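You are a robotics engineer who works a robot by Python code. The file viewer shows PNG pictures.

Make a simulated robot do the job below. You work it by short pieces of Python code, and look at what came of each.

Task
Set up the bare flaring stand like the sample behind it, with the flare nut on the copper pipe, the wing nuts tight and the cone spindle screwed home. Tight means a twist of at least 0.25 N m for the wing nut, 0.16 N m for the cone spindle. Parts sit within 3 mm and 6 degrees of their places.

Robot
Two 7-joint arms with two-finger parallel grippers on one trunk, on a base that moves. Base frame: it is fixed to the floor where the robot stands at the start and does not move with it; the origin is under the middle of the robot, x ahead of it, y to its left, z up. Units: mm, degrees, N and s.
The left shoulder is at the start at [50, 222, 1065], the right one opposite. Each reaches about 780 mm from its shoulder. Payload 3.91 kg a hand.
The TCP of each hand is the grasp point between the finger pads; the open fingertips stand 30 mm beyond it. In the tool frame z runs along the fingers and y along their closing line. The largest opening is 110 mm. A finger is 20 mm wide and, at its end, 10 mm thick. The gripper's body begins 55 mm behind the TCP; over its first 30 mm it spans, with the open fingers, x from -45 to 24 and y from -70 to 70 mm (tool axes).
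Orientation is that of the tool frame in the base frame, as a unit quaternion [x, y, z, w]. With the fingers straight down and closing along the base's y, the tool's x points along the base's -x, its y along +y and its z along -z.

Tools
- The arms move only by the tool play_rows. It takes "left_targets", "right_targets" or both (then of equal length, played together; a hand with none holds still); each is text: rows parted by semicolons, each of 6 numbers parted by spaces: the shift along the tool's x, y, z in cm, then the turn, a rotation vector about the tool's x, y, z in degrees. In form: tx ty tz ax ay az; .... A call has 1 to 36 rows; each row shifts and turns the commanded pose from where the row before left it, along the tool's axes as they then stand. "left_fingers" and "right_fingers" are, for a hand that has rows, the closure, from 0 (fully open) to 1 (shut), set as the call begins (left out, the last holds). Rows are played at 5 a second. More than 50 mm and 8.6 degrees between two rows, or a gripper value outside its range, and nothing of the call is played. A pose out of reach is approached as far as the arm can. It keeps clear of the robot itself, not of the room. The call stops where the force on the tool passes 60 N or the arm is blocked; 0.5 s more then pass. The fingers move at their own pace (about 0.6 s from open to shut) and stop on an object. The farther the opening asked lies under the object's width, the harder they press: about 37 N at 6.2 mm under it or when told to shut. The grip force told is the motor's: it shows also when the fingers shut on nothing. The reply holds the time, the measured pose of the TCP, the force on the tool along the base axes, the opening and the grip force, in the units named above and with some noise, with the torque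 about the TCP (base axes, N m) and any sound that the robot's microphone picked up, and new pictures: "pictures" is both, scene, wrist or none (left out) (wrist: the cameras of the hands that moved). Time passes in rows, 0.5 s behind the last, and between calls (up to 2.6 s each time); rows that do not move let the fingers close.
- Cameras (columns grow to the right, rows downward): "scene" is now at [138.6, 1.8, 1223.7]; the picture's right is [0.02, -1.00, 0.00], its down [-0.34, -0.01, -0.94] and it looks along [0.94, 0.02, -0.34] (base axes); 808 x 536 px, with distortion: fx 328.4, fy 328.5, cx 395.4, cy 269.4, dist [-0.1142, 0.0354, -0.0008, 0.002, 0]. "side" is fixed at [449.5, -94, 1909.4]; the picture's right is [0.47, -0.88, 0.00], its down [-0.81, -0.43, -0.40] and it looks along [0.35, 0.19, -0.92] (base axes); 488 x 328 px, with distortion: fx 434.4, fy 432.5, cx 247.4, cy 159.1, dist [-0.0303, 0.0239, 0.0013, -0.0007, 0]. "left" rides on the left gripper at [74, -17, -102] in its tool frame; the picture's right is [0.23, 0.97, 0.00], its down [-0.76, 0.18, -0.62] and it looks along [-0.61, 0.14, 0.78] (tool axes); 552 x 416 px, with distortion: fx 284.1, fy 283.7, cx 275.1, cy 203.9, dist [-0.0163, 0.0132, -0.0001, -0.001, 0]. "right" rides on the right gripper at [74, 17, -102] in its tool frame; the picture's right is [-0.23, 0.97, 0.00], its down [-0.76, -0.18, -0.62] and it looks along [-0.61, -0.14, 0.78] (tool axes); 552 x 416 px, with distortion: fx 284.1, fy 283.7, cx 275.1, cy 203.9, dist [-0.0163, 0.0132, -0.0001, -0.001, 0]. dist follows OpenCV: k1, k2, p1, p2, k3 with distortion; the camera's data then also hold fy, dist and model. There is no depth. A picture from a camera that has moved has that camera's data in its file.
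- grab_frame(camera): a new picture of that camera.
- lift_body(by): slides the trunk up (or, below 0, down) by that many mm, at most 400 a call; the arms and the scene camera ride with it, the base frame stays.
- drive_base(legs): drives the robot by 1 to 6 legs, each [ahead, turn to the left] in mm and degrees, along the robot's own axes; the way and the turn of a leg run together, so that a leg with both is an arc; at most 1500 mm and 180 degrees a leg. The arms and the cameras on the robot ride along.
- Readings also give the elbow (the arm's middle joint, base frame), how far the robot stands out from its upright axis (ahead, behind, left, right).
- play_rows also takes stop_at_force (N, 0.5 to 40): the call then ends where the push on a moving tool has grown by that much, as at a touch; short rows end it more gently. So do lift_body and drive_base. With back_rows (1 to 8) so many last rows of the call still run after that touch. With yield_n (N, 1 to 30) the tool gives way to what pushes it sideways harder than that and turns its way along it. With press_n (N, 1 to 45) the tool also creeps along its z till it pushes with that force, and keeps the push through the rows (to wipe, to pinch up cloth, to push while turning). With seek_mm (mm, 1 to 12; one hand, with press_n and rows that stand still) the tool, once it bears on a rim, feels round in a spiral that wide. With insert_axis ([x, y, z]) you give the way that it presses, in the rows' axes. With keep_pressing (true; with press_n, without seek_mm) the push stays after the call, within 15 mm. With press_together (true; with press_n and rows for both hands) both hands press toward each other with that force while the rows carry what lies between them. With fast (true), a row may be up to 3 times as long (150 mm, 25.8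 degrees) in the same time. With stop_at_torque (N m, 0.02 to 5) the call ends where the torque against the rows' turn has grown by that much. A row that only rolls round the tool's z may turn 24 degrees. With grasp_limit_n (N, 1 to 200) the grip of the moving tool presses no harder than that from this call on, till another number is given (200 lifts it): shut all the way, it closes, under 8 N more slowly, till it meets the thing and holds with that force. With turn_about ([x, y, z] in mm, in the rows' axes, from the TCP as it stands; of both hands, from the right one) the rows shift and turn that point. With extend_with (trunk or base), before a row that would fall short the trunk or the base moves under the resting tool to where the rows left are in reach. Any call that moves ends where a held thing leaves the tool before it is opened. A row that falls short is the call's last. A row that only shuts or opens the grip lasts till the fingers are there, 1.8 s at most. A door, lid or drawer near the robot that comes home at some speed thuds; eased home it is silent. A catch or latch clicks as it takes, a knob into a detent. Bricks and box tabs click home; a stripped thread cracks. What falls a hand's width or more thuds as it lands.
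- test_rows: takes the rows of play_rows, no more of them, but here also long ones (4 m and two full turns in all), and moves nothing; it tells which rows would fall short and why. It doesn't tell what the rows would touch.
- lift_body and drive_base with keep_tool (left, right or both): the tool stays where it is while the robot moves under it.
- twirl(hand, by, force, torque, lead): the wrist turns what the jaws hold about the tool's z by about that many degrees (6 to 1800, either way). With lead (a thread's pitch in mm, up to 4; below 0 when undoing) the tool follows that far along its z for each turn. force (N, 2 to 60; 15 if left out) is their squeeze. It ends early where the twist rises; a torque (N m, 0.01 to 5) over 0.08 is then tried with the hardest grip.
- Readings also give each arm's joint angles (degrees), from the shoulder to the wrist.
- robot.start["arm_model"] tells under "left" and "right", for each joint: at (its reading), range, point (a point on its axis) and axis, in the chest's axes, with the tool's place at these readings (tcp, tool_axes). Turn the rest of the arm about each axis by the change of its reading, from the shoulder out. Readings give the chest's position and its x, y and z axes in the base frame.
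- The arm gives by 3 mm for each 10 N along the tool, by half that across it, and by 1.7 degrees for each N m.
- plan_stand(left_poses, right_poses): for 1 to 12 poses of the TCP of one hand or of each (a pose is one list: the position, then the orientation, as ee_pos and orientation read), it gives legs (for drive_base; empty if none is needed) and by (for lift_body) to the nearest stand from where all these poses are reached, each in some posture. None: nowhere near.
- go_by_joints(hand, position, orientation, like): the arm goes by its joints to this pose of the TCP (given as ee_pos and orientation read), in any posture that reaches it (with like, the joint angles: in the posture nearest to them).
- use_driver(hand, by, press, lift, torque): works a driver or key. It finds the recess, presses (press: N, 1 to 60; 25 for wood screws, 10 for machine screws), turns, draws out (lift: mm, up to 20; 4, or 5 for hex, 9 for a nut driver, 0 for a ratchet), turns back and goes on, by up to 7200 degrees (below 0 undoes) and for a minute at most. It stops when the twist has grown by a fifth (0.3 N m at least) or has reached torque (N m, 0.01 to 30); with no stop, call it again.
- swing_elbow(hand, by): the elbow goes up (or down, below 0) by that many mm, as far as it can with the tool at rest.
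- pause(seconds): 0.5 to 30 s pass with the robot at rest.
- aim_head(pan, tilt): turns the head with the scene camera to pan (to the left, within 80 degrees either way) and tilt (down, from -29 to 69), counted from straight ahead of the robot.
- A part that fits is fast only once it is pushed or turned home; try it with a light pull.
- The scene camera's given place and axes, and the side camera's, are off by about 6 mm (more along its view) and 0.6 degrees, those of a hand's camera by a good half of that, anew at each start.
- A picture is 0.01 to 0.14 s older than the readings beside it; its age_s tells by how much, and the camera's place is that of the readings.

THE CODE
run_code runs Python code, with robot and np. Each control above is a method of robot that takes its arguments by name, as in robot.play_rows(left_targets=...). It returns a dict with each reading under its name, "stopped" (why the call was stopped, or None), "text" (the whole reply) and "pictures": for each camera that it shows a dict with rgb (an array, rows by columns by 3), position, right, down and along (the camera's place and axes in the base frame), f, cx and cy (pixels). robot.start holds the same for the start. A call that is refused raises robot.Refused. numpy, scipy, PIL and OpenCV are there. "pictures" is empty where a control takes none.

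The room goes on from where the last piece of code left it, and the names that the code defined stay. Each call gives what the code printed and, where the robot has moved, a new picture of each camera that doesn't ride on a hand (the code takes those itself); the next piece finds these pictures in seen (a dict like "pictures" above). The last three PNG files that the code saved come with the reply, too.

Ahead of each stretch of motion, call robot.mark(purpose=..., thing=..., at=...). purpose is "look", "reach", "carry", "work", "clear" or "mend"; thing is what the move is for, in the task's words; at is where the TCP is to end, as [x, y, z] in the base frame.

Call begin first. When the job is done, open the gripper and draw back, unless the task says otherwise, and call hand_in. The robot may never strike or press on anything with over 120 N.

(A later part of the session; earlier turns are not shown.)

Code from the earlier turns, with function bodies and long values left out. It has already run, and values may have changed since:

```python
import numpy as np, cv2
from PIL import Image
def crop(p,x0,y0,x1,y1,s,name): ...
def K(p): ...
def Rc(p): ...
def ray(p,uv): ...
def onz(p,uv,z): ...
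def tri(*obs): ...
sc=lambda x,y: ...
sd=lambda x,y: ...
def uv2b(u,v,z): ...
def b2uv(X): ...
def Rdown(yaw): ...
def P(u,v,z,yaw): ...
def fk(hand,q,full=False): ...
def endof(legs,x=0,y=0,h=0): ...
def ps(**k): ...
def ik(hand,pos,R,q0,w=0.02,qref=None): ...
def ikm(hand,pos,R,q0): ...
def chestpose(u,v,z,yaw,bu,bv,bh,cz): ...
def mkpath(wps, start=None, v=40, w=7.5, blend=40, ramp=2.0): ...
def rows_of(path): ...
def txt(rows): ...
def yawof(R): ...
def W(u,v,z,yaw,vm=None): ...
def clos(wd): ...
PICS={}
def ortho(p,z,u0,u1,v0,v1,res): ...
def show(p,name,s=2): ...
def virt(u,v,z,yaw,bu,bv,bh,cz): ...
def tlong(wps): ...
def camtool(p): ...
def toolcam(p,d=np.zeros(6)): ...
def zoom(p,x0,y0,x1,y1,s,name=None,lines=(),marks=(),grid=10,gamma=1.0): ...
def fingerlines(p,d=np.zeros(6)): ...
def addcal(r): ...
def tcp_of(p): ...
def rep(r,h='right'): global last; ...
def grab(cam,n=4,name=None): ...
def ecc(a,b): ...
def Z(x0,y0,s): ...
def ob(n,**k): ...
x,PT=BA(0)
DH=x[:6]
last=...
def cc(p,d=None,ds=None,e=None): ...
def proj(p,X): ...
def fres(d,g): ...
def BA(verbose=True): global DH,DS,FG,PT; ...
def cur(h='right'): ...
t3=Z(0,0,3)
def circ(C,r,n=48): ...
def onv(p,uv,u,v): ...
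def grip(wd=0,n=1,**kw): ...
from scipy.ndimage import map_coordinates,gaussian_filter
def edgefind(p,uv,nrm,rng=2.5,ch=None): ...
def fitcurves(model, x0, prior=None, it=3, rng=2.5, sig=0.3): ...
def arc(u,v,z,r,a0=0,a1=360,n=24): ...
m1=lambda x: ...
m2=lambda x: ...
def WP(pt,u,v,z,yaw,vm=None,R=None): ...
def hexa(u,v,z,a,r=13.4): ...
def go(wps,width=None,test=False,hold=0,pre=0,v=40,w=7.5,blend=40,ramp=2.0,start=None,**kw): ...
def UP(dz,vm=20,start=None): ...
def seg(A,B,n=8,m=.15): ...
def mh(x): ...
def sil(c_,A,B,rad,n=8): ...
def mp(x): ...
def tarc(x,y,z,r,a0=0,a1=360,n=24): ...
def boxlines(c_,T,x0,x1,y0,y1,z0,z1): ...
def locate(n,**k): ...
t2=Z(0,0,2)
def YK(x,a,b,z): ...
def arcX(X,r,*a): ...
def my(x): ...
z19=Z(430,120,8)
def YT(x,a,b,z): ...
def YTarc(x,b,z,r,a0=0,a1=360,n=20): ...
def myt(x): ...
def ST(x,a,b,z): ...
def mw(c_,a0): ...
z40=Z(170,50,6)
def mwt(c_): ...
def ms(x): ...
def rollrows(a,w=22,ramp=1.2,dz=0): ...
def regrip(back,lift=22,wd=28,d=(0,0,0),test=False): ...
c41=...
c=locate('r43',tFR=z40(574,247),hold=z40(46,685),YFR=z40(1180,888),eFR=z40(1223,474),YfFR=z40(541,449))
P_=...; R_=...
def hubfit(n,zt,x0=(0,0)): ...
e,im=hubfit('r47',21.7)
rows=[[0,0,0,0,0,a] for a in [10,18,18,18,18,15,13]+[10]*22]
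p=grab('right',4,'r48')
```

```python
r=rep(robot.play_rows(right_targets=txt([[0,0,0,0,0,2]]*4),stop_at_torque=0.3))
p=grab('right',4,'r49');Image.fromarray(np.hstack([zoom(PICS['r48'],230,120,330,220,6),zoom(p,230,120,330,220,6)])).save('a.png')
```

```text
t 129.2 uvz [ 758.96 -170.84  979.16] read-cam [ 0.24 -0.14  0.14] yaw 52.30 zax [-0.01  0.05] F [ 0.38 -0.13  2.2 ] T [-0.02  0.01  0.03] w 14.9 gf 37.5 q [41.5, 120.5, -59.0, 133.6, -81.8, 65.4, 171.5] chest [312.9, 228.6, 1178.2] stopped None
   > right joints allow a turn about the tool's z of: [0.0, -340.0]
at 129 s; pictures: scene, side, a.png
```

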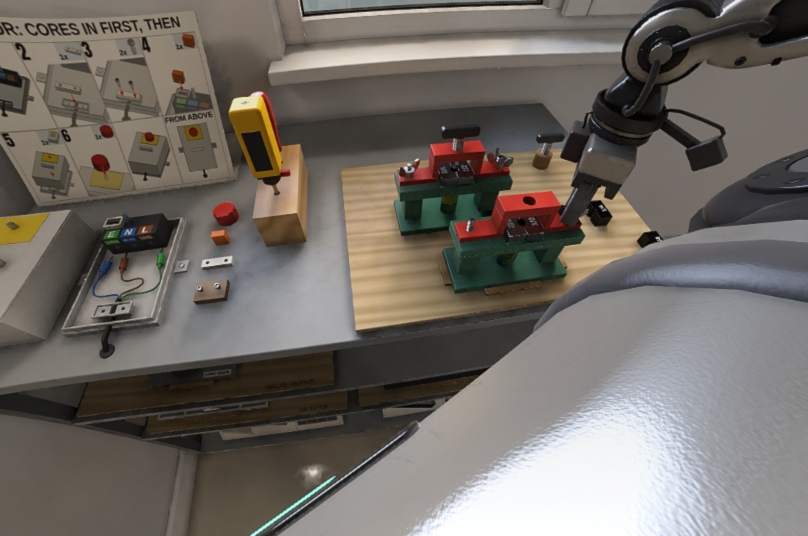

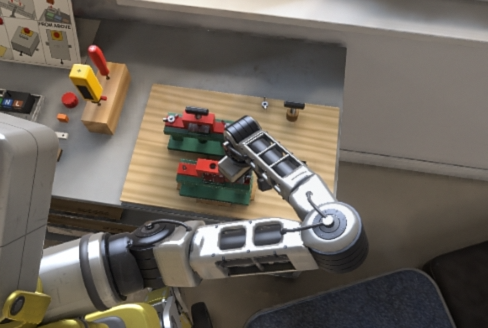

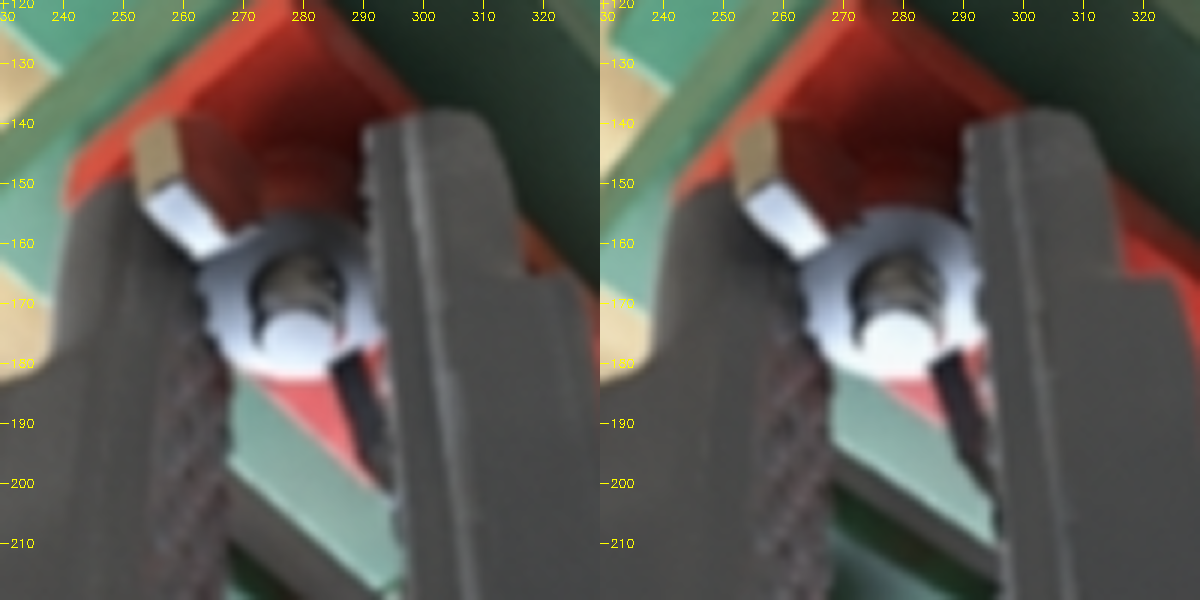

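```python
c31=cc('r31');S=b2uv(PT['spL']);print(S)
zoom(c31,20,155,120,245,9,'a.png',[proj(c31,arc(S[0],S[1],S[2],3)),proj(c31,arc(S[0],S[1],957.5,8.5)),proj(c31,arc(S[0],S[1],946.3,8.5))])
c6=cc('r6');zoom(c6,420,0,500,80,10,'b.png')
for n,hub,top in [('r41',z40(657,712),z40(658,728)),('r43',z40(667,719),z40(668,743)),('r44',z40(659,717),z40(660,750)),('r49',Z(230,120,6)(295,294),Z(230,120,6)(296,341))]:
    ct=toolcam(PICS[n],DH);H=onz(ct,hub,21.7);o,d=ray(ct,top);t=(H[0]-o[0])/d[0];print(n,H,21.7-(o+t*d)[2])
```

```text
[881.83  34.14 964.88]
r41 [ 0.4   0.01 21.7 ] 2.577187345429561
r43 [-0.47  0.69 21.7 ] 3.806375158374532
r44 [-0.12  0.07 21.7 ] 5.193944016227558
r49 [ 0.25 -0.2  21.7 ] 7.31233470672225
at 129 s; pictures: a.png, b.png
```

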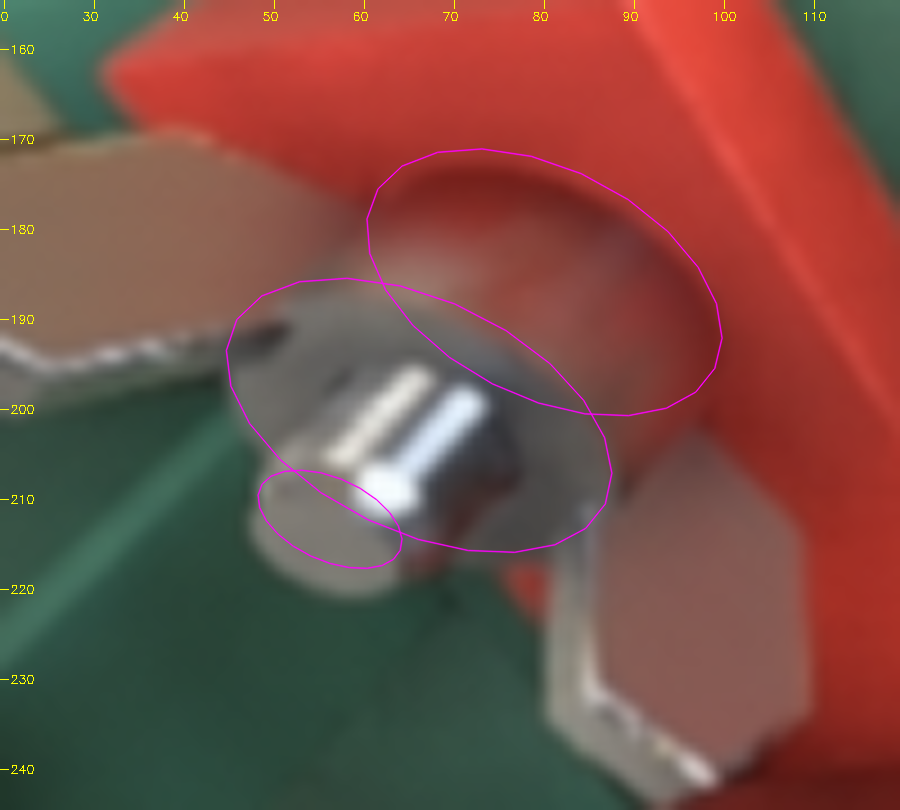

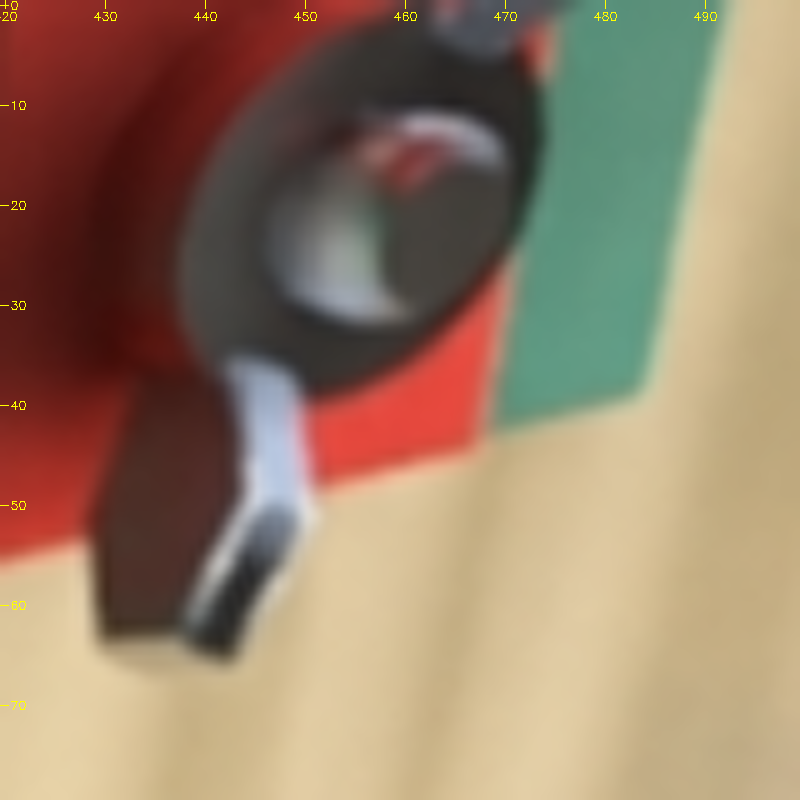

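```python
r=regrip(183,d=(0,0,1.2))
p=grab('right',4,'r50');e,im=hubfit('r50',22.1);print(e)
assert np.abs(e).max()<2.5
r=rep(robot.play_rows(right_targets=txt([[e[0]/10*.7,e[1]/10*.8,0,0,0,0]]),right_fingers=1))
r=rep(robot.play_rows(right_targets=txt([[0,0,0,0,0,7.5]]*24),press_n=3,stop_at_torque=0.3))
p=grab('right',4,'r51');Image.fromarray(np.hstack([im,zoom(p,230,120,330,220,6)])).save('a.png')
```

```text
t 132.7 uvz [ 759.94 -170.04  979.48] read-cam [-0.11 -0.32 -0.78] yaw -124.38 zax [-0.18  0.25] F [ 1.19 -0.52 -0.1 ] T [-0.03  0.    0.02] w 27.8 gf 0.0 q [51.9, 117.5, -65.4, 133.3, -84.3, 71.3, -11.1] chest [313.0, 228.5, 1178.5] stopped None
   > right joints allow a turn about the tool's z of: [180.0, -160.0]
[-1.49 -1.23]
t 133.3 uvz [ 757.68 -169.96  979.07] read-cam [ 0.05 -0.09  0.53] yaw -124.41 zax [-0.21  0.24] F [ 1.13 -0.39 -0.2 ] T [0.03 0.01 0.  ] w 14.8 gf 36.7 q [51.9, 117.8, -65.4, 133.5, -84.1, 71.3, -11.0] chest [313.2, 228.5, 1178.4] stopped None
   > right joints allow a turn about the tool's z of: [180.0, -160.0]
t 138.5 uvz [ 758.61 -170.92  977.94] read-cam [0.25 1.11 0.06] yaw 55.51 zax [0.01 0.17] F [ 0.37 -0.76  3.7 ] T [ 0.03 -0.    0.02] w 14.7 gf 37.1 q [39.5, 121.1, -58.1, 133.6, -81.4, 63.9, 168.1] chest [312.9, 228.6, 1178.5] stopped None
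   > right joints allow a turn about the tool's z of: [0.0, -340.0]
at 139 s; pictures: scene, side, a.png
```

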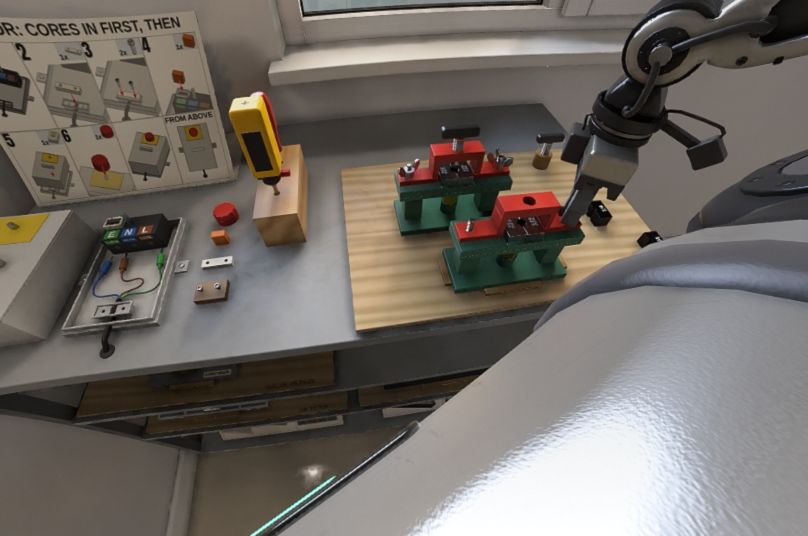

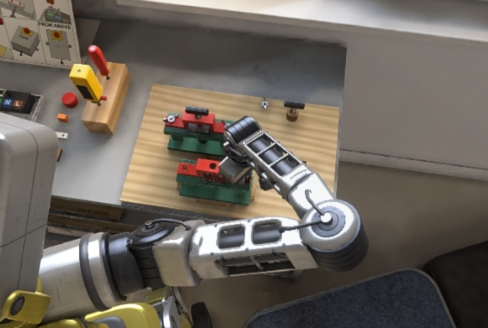

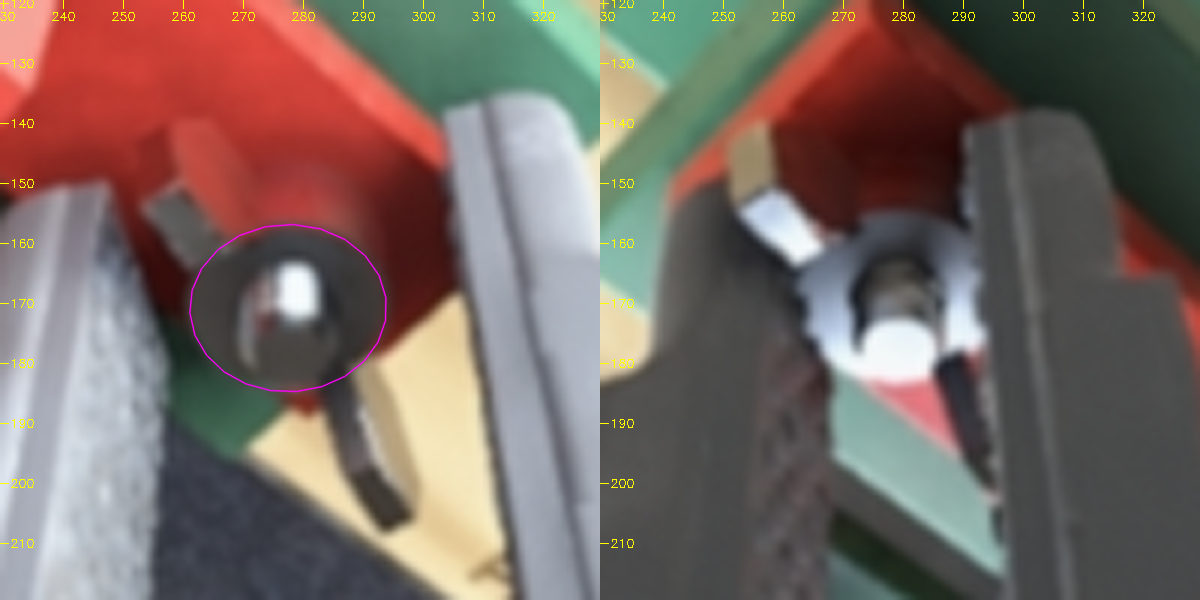

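```python
zz=Z(230,120,6)
for n,hub,top in [('r49',zz(295,294),zz(296,341)),('r51',zz(297,297),zz(298,350))]:
    ct=toolcam(PICS[n],DH);H=onz(ct,hub,21.7);o,d=ray(ct,top);t=(H[0]-o[0])/d[0];print(n,H,21.7-(o+t*d)[2])
def msn(x): return [(c31,arc(x[0],x[1],x[2],8.5,-20,100,12)),(c31,arc(x[0],x[1],x[2],8.5,150,190,5)),(c31,arc(x[0],x[1],x[2]+x[3],3.1,180,300,10)),(c31,arc(x[0],x[1],x[2]-x[4],8.5,-20,100,12))]
xs=fitcurves(msn,[S[0],S[1],958,8,11],prior=[5,5,.1,5,5]);print(xs,fitcurves.info)
zoom(c31,20,155,120,245,9,'a.png',[proj(c31,X) for _,X in msn(xs)])
grab('scene',8,'s25');zoom(PICS['s25'],545,190,600,245,16,'b.png',gamma=.7);zoom(PICS['r51'],245,130,315,200,14,'c.png',gamma=.7);print(last['text'])
```

```text
r49 [ 0.25 -0.2  21.7 ] 7.31233470672225
r51 [-0.08 -0.1  21.7 ] 8.188641056285089
[881.93  33.58 958.03   8.07  11.11] (0.17, [0.92, 1.0, 1.0, 1.0])
clock: 138.5
left_ee_pos: [449.9, 707.0, 1268.1]
left_orientation: [-0.385, 0.923, 0.0, 0.0]
left_wrist_force: [0.5, 0.8, -0.3]
left_ft_torque: [-0.02, 0.01, 0.01]
left_grip_width: 109.9
left_grip_force: 0.0
left_joint angles: [128.9, 40.8, -94.5, 79.0, -63.6, 115.6, -136.8]
left_elbow: [197.4, 681.1, 1327.2]
right_ee_pos: [772.5, 89.2, 978.0]
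right_orientation: [-0.607, 0.794, 0.001, 0.0]
right_wrist_force: [0.6, -0.6, 3.7]
right_ft_torque: [0.03, 0.01, 0.02]
right_grip_width: 14.7
right_grip_force: 37.1
right_joint angles: [39.5, 121.1, -58.1, 133.6, -81.4, 63.9, 168.1]
right_elbow: [634.6, -136.0, 1292.1]
right joints allow a turn about the tool's z of: [0.0, -340.0]
trunk travel left (down, up): [-420.0, 62.0]
robot x, y, heading: [314.8, 229.6, 45.4]
stands out: [484.0, 293.0, 466.0, 550.0]
chest position: [312.9, 228.6, 1178.5]
chest axes: [[0.7051, 0.7092, 0.0], [-0.7092, 0.7051, -0.0001], [-0.0001, 0.0001, 1.0]]
head pan, tilt: [-35.0, 54.9]
stops so far: 1
at 139 s; pictures: a.png, b.png, c.png
```

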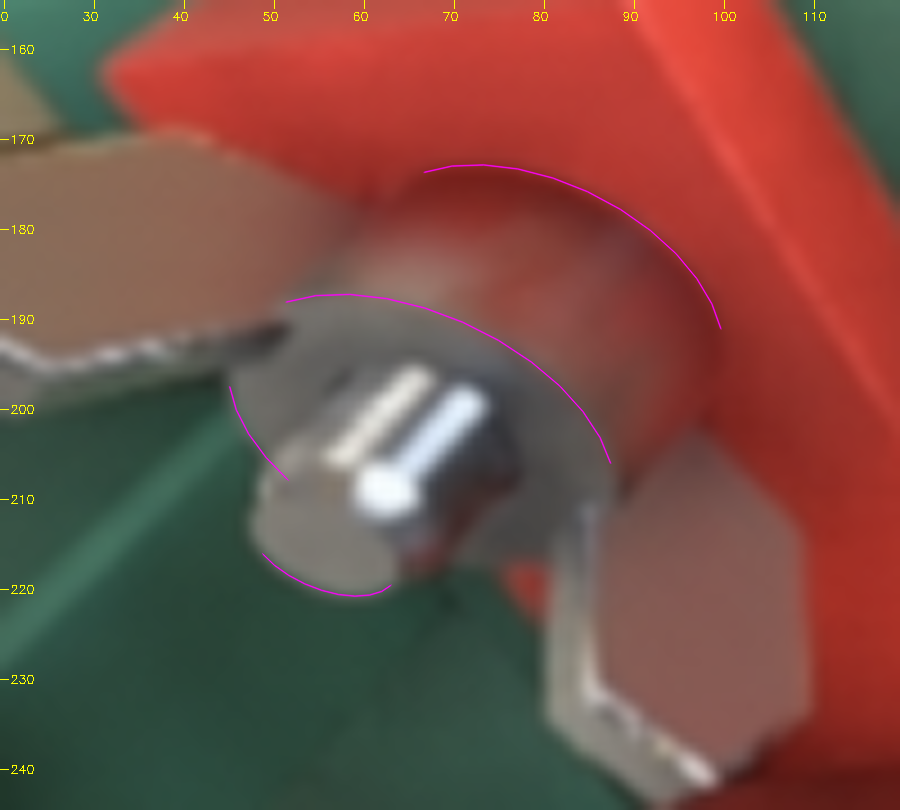

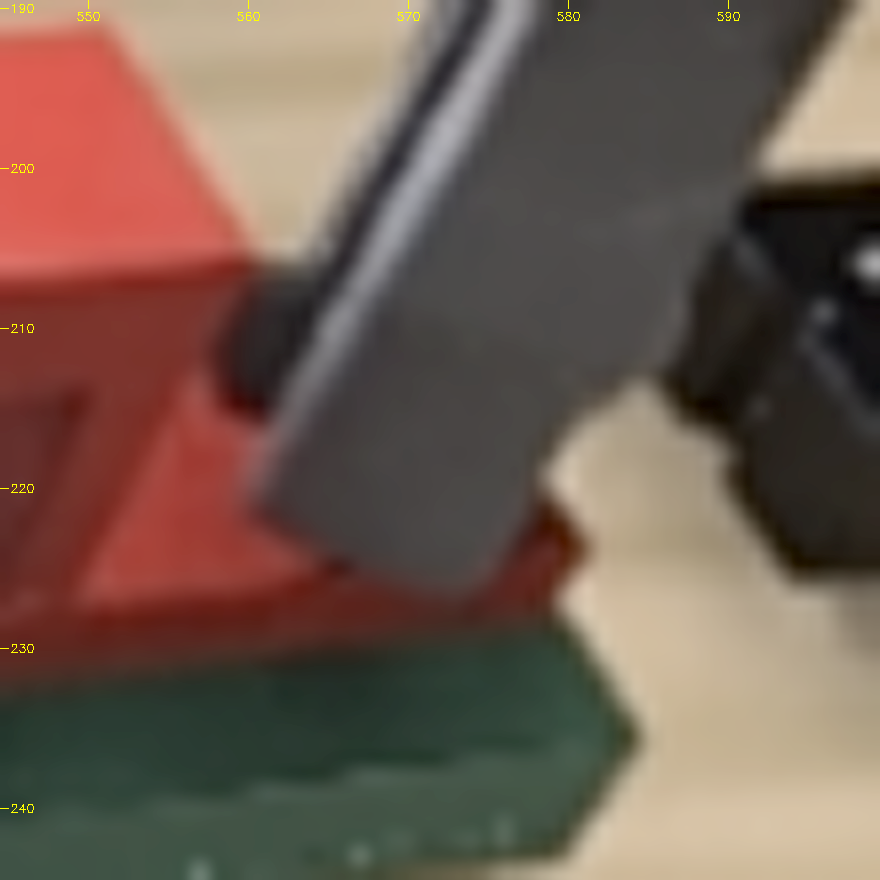

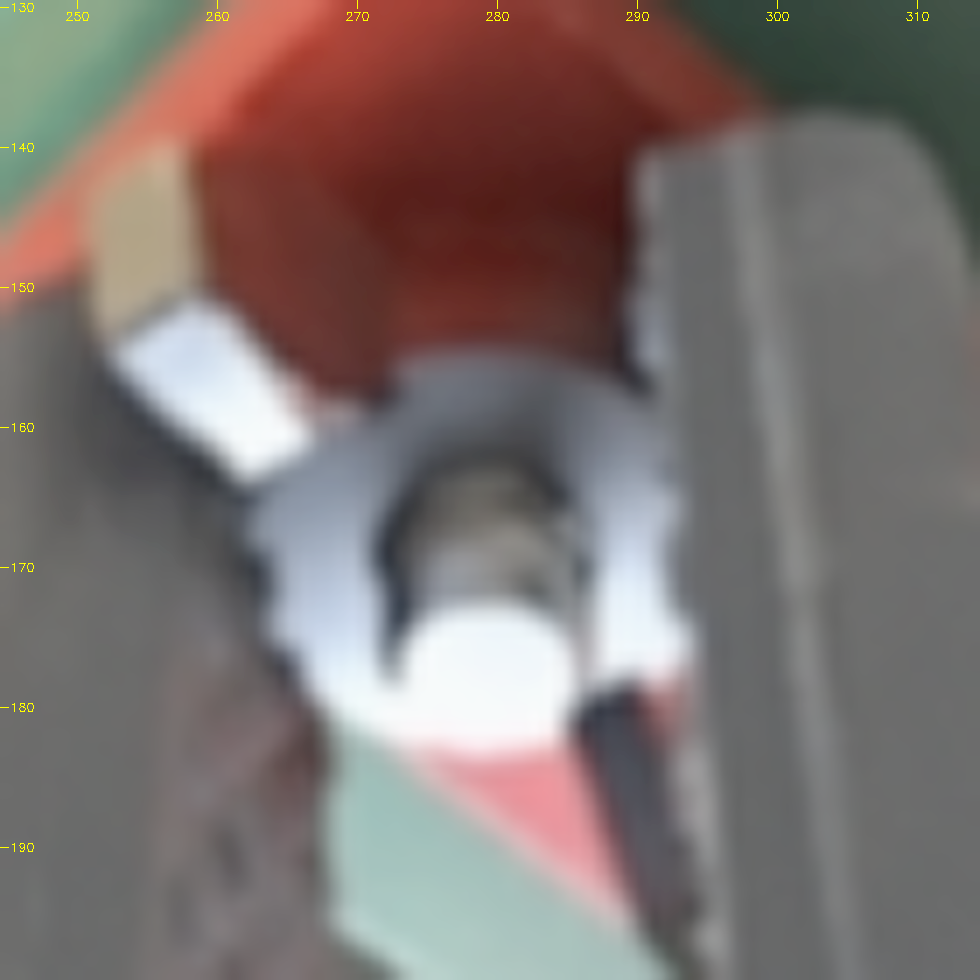

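```python
r=regrip(183,d=(-.5,-.3,1.6))
p=grab('right',4,'r52');e,im=hubfit('r52',22.0);print(e)
assert np.abs(e).max()<2.5
r=rep(robot.play_rows(right_targets=txt([[e[0]/10*.7,e[1]/10*.8,0,0,0,0]]),right_fingers=1))
r=rep(robot.play_rows(right_targets=txt([[0,0,0,0,0,6]]*30),press_n=2,stop_at_torque=0.3))
p=grab('right',4,'r53');Image.fromarray(np.hstack([im,zoom(p,230,120,330,220,6)])).save('a.png')
```

```text
t 142.0 uvz [ 757.54 -170.95  978.52] read-cam [-0.85 -1.17 -0.22] yaw -121.49 zax [-0.24  0.16] F [ 0.65 -0.86  0.2 ] T [-0.02 -0.02 -0.02] w 27.8 gf 0.1 q [51.3, 118.1, -65.2, 133.6, -84.1, 70.8, -14.3] chest [313.0, 228.6, 1178.4] stopped None
   > right joints allow a turn about the tool's z of: [190.0, -150.0]
[0.42 0.56]
t 142.6 uvz [ 758.25 -171.19  978.94] read-cam [-0.62 -0.95  0.16] yaw -121.52 zax [-0.17  0.09] F [ 0.62 -0.96  1.1 ] T [-0.05 -0.08 -0.02] w 14.8 gf 37.1 q [51.3, 118.1, -65.2, 133.6, -84.2, 70.8, -14.2] chest [313.1, 228.5, 1178.4] stopped None
   > right joints allow a turn about the tool's z of: [190.0, -150.0]
t 146.3 uvz [ 757.95 -170.19  978.33] read-cam [0.35 0.89 0.37] yaw -199.03 zax [-0.15  0.08] F [ 1.1  -0.17 -0.3 ] T [ 0.03  0.02 -0.09] w 14.8 gf 37.1 q [46.1, 119.1, -62.0, 133.7, -83.1, 68.1, 63.3] chest [313.0, 228.6, 1178.3] stopped stopped in row 14 (right hand): the torque grew by the amount asked; the commanded pose is now the measured one
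   > right joints allow a turn about the tool's z of: [110.0, -230.0]
   > stopped in row 14 (right hand): the torque grew by the amount asked; the commanded pose is now the measured one
at 146 s; pictures: scene, side, a.png
```

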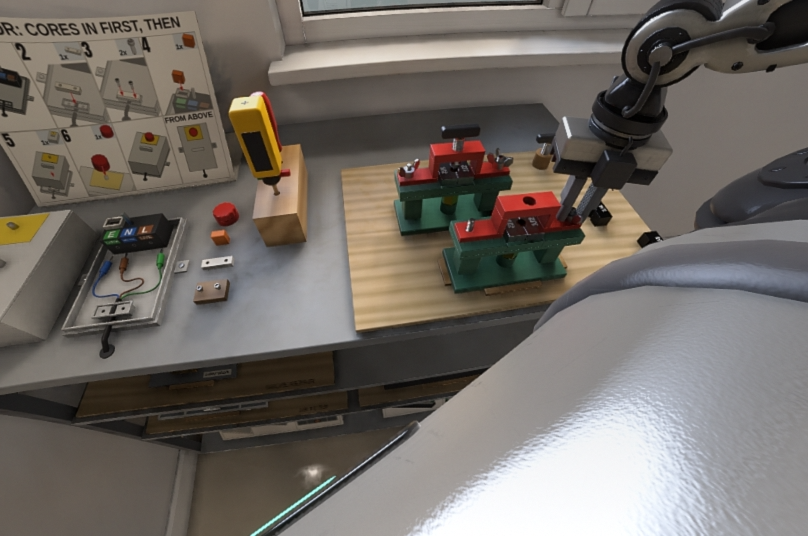

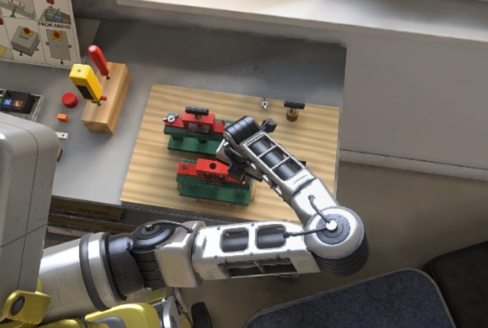

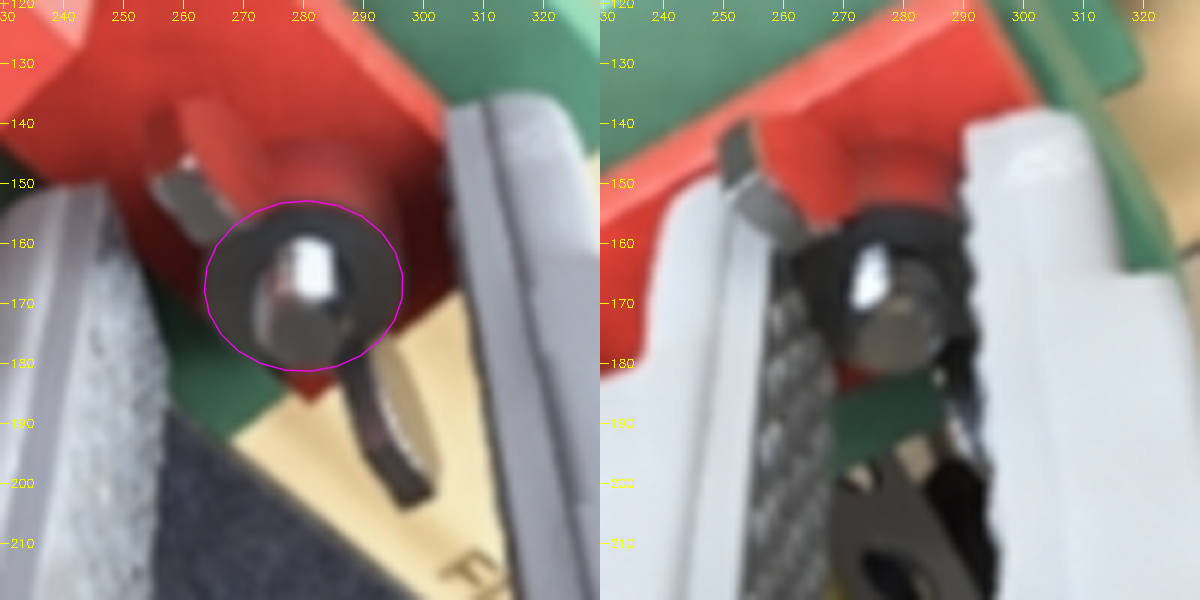

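```python
r=rep(robot.play_rows(right_targets=txt([[0,0,0,0,0,1]]*4),stop_at_torque=0.5))
p=grab('right',4,'r54');Image.fromarray(np.hstack([zoom(PICS['r53'],230,120,330,220,6),zoom(p,230,120,330,220,6)])).save('a.png')
```

```text
t 148.2 uvz [ 758.59 -170.    978.46] read-cam [-0.19  0.67  0.24] yaw -202.04 zax [-0.1  -0.06] F [ 1.48 -0.3   0.  ] T [-0.01 -0.04  0.33] w 14.9 gf 37.2 q [45.9, 119.2, -61.8, 133.7, -83.1, 68.0, 66.4] chest [313.0, 228.5, 1178.4] stopped None
   > right joints allow a turn about the tool's z of: [100.0, -240.0]
at 148 s; pictures: scene, side, a.png
```

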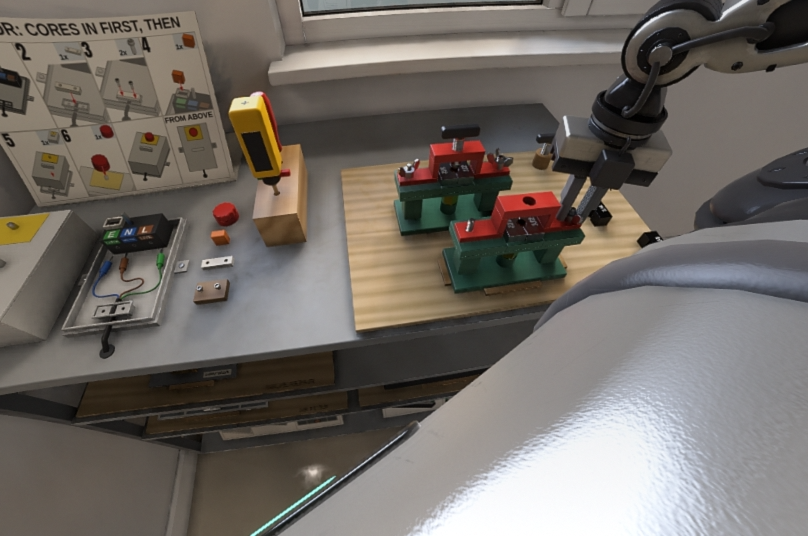

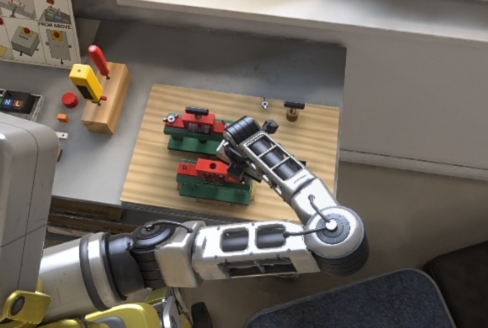

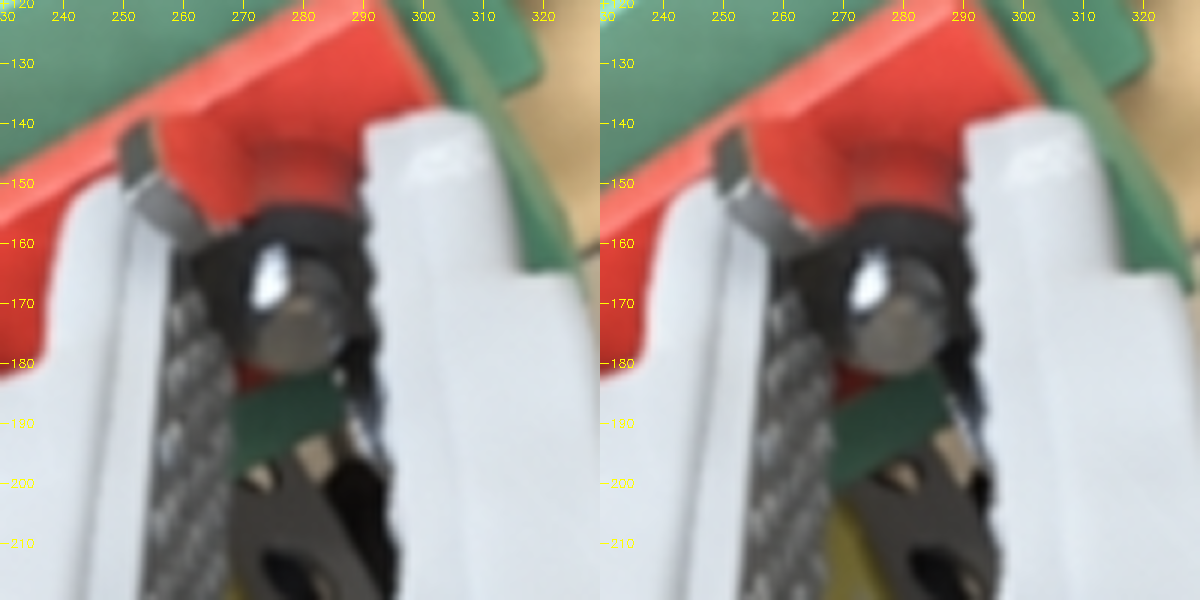

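```python
r=rep(robot.play_rows(right_targets=txt([[0,0,0,0,0,1]]*3),stop_at_torque=0.25))
obs=[(cc('r4'),t3(1354,602)),(cc('r5'),t3(1558,463)),(cc('r34'),t2(1092,229))]
X,e=tri(*obs);print(b2uv(X),e,[b2uv(onz(c_,uv,862.3)) for c_,uv in obs])
for c_,a,b in [(cc('r4'),t3(1330,622),t3(1396,603)),(cc('r5'),t3(1517,492),t3(1633,455))]:
    A=b2uv(onz(c_,a,872.5));B=b2uv(onz(c_,b,872.5));print(A,B,np.degrees(np.arctan2(*(B-A)[1::-1])))
print(b2uv(onz(cc('r25'),t2(25,322),872.5)),b2uv(onz(cc('r25'),t2(0,254),862.3)))
```

```text
t 149.1 uvz [ 758.05 -170.    978.51] read-cam [0.48 0.73 0.19] yaw -204.88 zax [-0.07  0.07] F [-0.13 -0.38  0.5 ] T [-0.   -0.01  0.41] w 14.9 gf 37.3 q [45.7, 119.2, -61.7, 133.7, -83.0, 67.8, 69.2] chest [313.0, 228.5, 1178.4] stopped None
   > right joints allow a turn about the tool's z of: [100.0, -240.0]
[1016.54 -189.1   862.63] [0.8633070789552915, 1.1916454040515727, 0.4542356728308284] [array([1015.85, -188.53,  862.3 ]), array([1018.35, -190.05,  862.3 ]), array([1016.32, -189.4 ,  862.3 ])]
[ 998.69 -191.73  872.5 ] [1033.05 -184.58  872.5 ] 11.760794283698331
[ 998.75 -192.26  872.5 ] [1035.31 -184.97  872.5 ] 11.284953261894143
[ 998.65 -193.24  872.5 ] [1016.56 -190.82  862.3 ]
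at 149 s; pictures: scene, side
```

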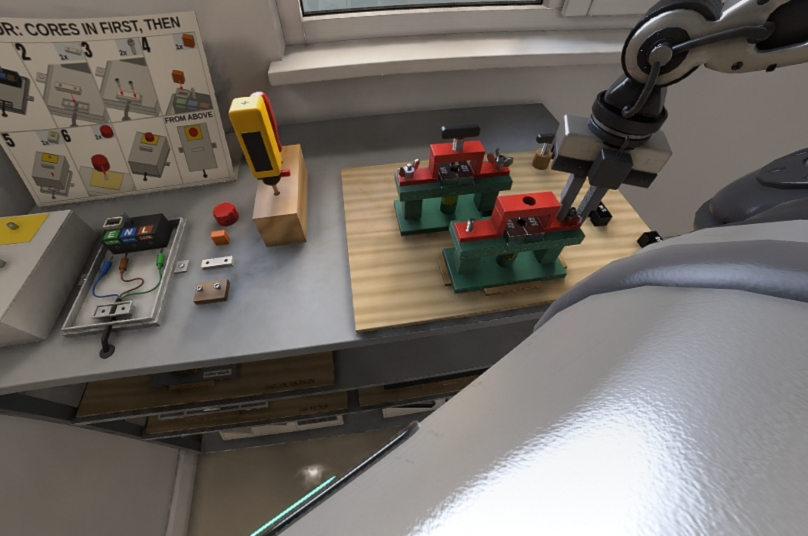

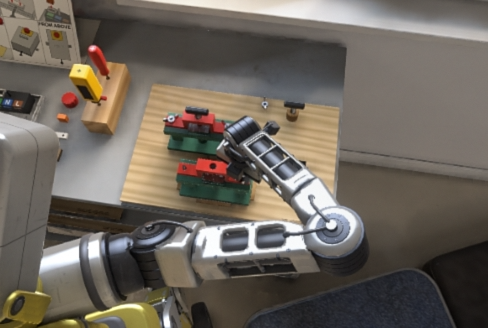

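```python
X,e=tri((cc('r25'),t2(190,405)),(cc('s21'),z19(968,117)),(cc('r34'),t2(1072,424)));print('T top',b2uv(X),e)
assert X[2]<932
robot.mark(purpose="clear",thing="wing nut",at=list(uv2b(758.5,-170,1010)))
r=go([UP(32)],width=28,pre=1);grab('right',4,'r55')
wps=[W(765,-178,1035,-202,25),W(1016.6,-189.5,1030,-168.5),W(1016.6,-189.5,960,-168.5,30),W(1016.6,-189.5,916,-168.5,20)]
t=go(wps,test=True,blend=50);assert 'every row' in t['text']
robot.mark(purpose="reach",thing="second wing nut",at=list(uv2b(1016.6,-189.5,884)))
r=go(wps,blend=50)
p=grab('right',4,'r56');grab('scene',6,'s26');zoom(p,200,80,360,220,8,'a.png');zoom(PICS['r55'],170,50,430,260,5,'b.png');zoom(PICS['s26'],430,60,620,270,6,'c.png',gamma=.8);
```

```text
T top [ 994.81 -268.48  919.29] [0.5755159035405012, 0.3915747457753616, 0.6389764015128765]
t 150.6 uvz [ 757.98 -170.83 1010.02] read-cam [-0.58  0.47 -0.42] yaw -205.94 zax [-0.04  0.15] F [ 0.1   0.28 -0.1 ] T [-0.03 -0.01  0.01] w 27.7 gf 0.1 q [47.5, 121.4, -56.4, 133.4, -77.5, 72.9, 68.5] chest [313.0, 228.5, 1178.4] stopped None
   > right joints allow a turn about the tool's z of: [120.0, -240.0]
14 every row is in reach
t 153.8 uvz [1016.14 -188.18  913.59] read-cam [ 0.3  -0.06  0.41] yaw -168.54 zax [0.01 0.1 ] F [-0.6  -0.21 -0.5 ] T [-0.01 -0.03  0.03] w 27.7 gf 0.0 q [49.1, 63.9, -39.3, 61.7, -110.7, 92.8, 4.1] chest [313.0, 228.5, 1178.5] stopped None
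   > right joints allow a turn about the tool's z of: [170.0, -170.0]
at 154 s; pictures: scene, side, a.png, b.png, c.png
```

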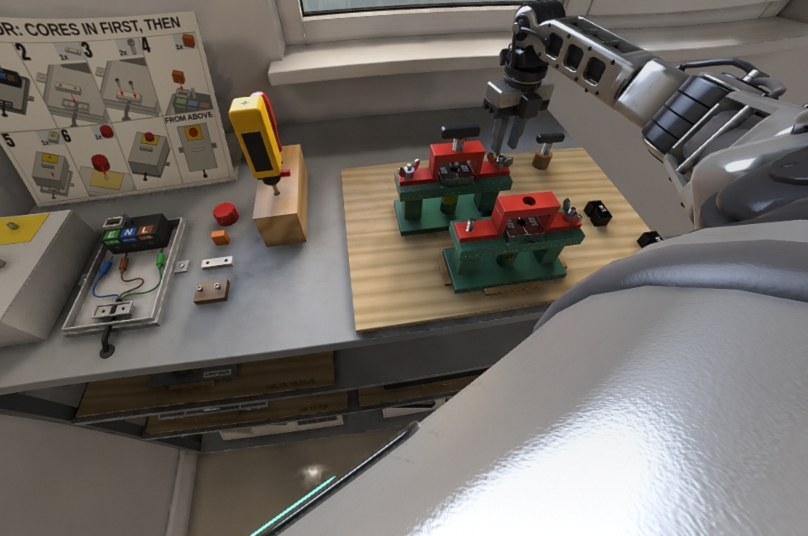

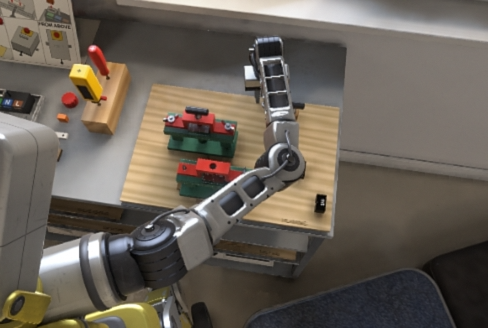

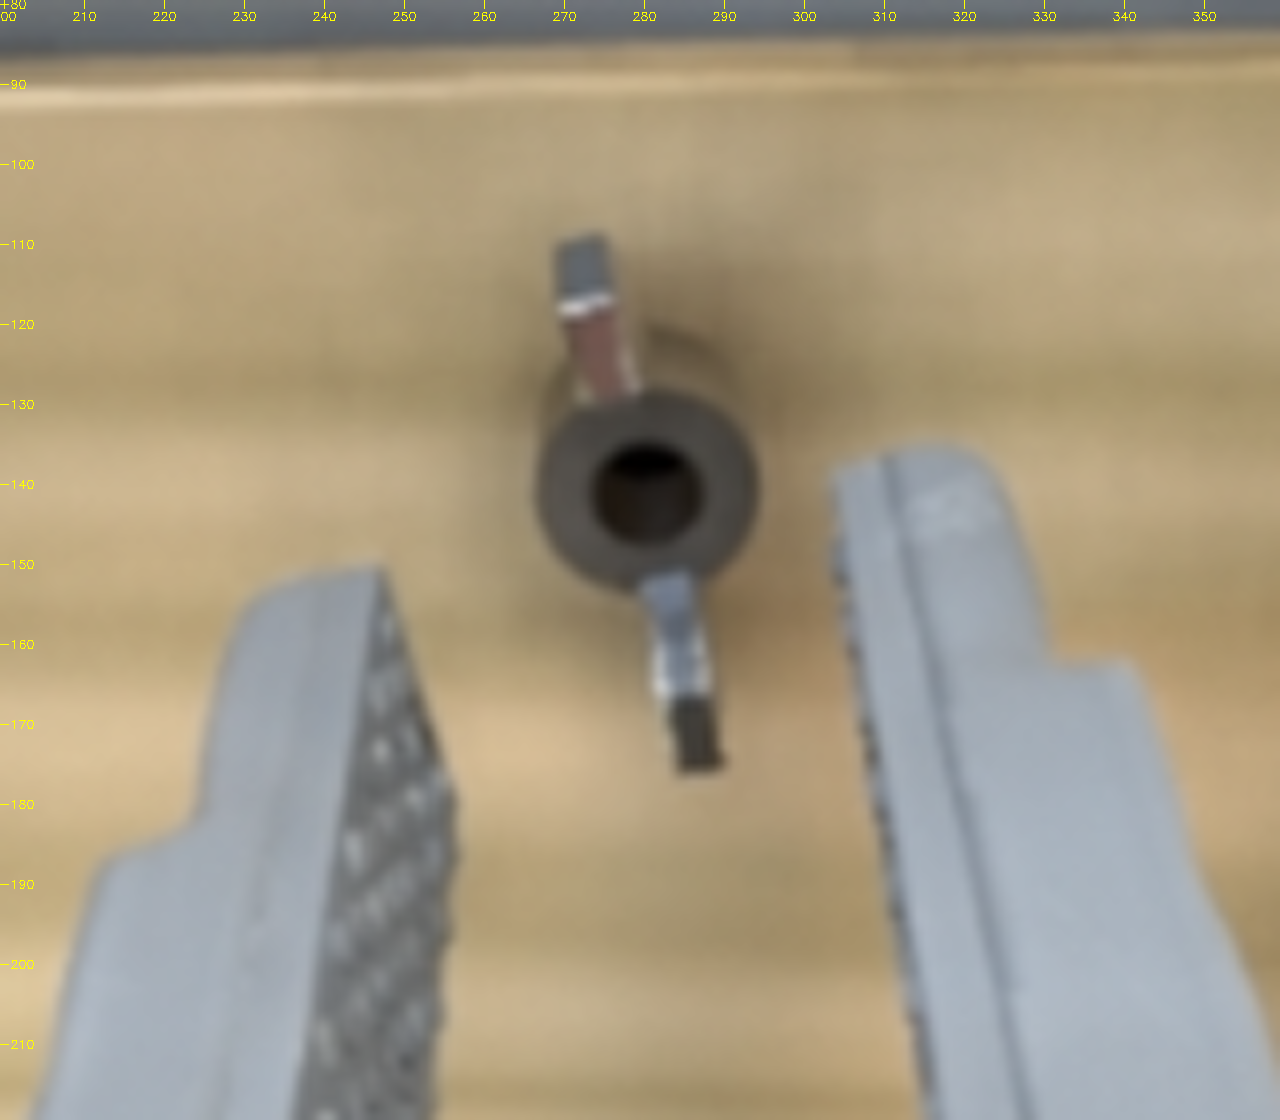

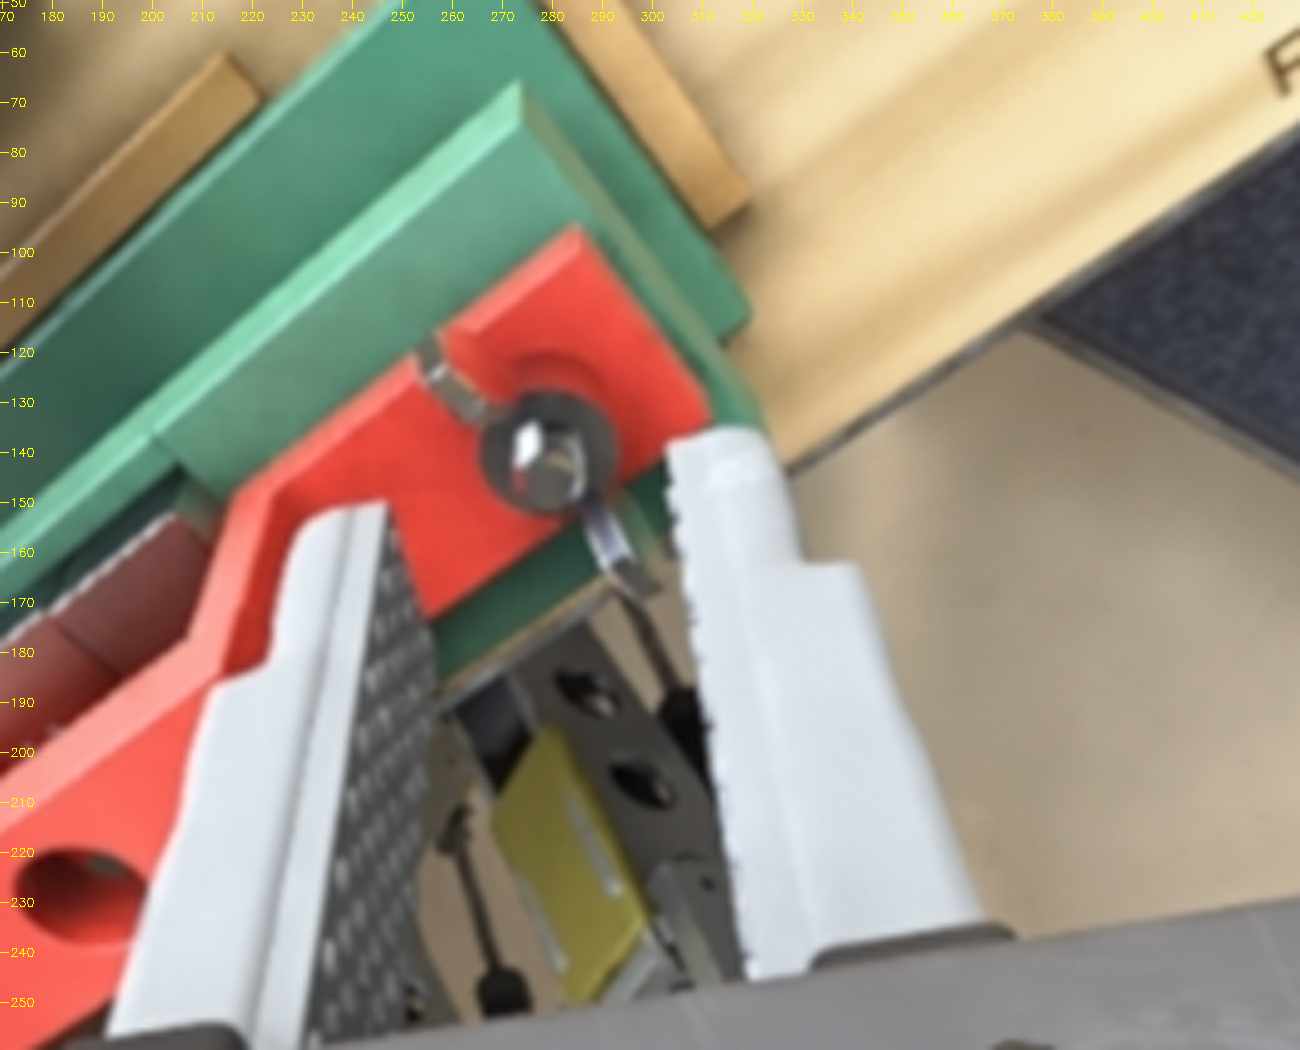

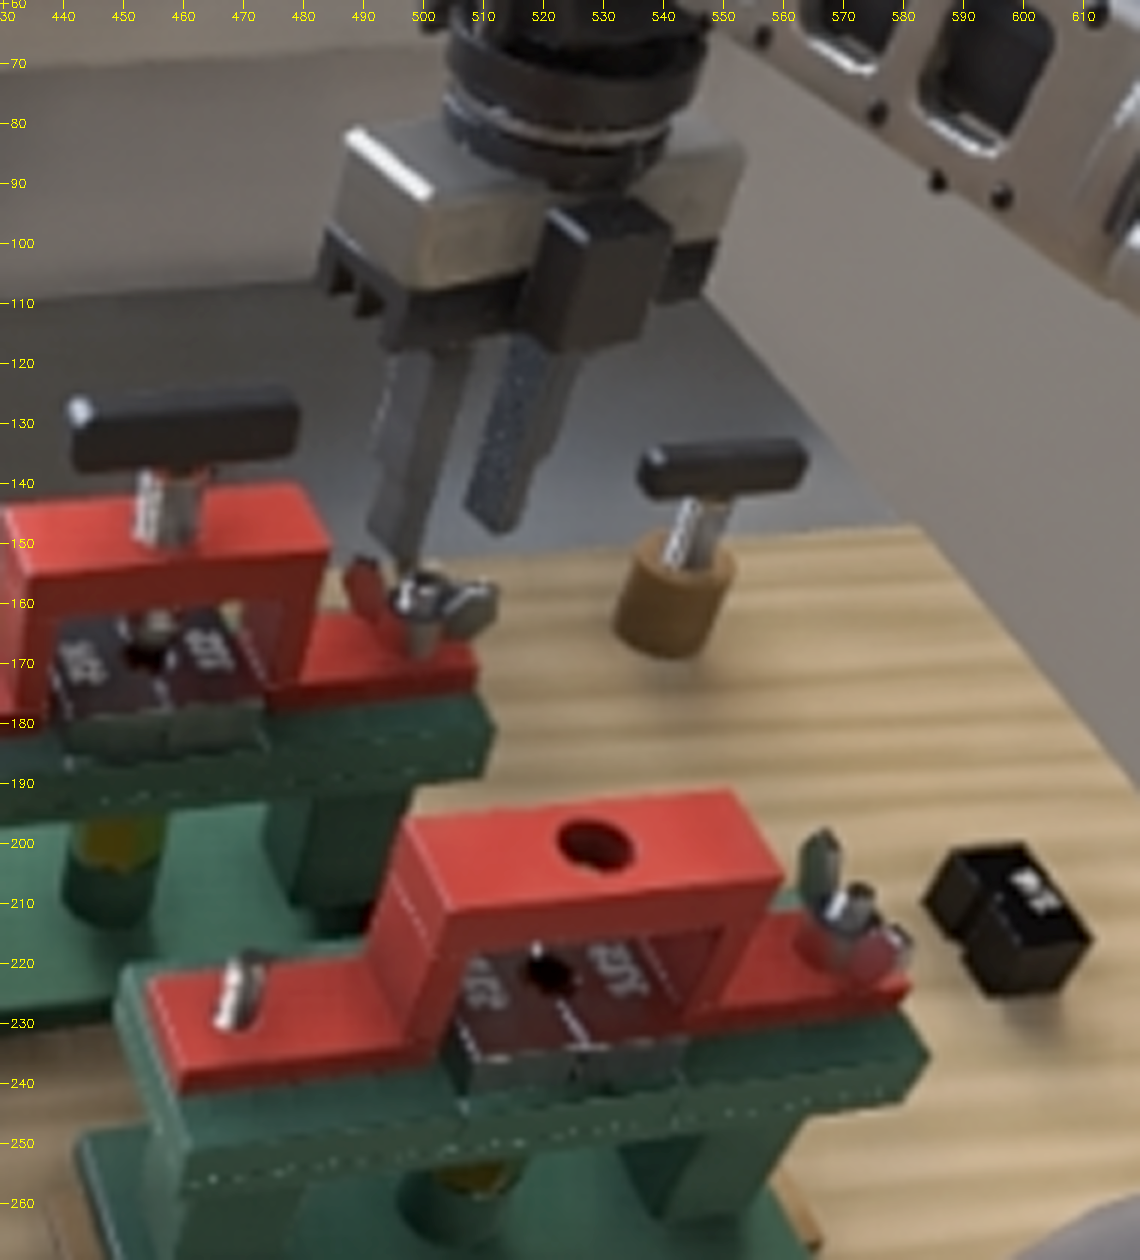

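```python
def mwf(c_): return lambda x:[(c_,tarc(*x[:3],8.5,25,155,14)),(c_,tarc(*x[:3],8.5,205,335,14))]
a=fitcurves(mwf(toolcam(PICS['r37'],DH)),[-.3,-.2,54.8]);b=fitcurves(mwf(toolcam(PICS['r56'],DH)),[.5,1.2,52]);print(a,b)
c=cc('r56');P_,R_=c['T'];zt=.5*(P_[2]-862.3)+.5*(b[2]-a[2]+54.8)
e=fitcurves(mwf(toolcam(PICS['r56'],DH)),[b[0],b[1],zt],prior=[9,9,.02]);print(e);N=b2uv(P_+R_.apply(e));print(N)
r=go([W(N[0],N[1],N[2]+40,-168.5,12),W(N[0],N[1],N[2]+22.5,-168.5,10)],start=c['T'],blend=6)
p=grab('right',4,'r57');e,im=hubfit('r57',22.7);print(e)
print(fitcurves(mwf(toolcam(PICS['r38'],DH)),[-.4,-1.5,23]),fitcurves(mwf(toolcam(PICS['r57'],DH)),[e[0],e[1],22.7]))
Image.fromarray(im).save('a.png')
```

```text
[-1.44 -0.47 56.98] [-0.05  1.04 52.61]
[ 0.81  1.18 50.86]
[1017.17 -189.09  862.73]
t 155.1 uvz [1017.19 -189.56  887.21] read-cam [ 0.08  0.07 -0.91] yaw -168.54 zax [0.07 0.04] F [ 0.99  0.71 -0.5 ] T [0.03 0.02 0.02] w 27.7 gf 0.0 q [46.9, 62.6, -39.9, 59.5, -110.9, 89.2, 3.2] chest [313.0, 228.5, 1178.4] stopped None
   > right joints allow a turn about the tool's z of: [170.0, -170.0]
[0.99 0.61]
[-0.97 -1.61 24.  ] [-0.06  0.42 24.62]
at 155 s; pictures: scene, side, a.png
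```

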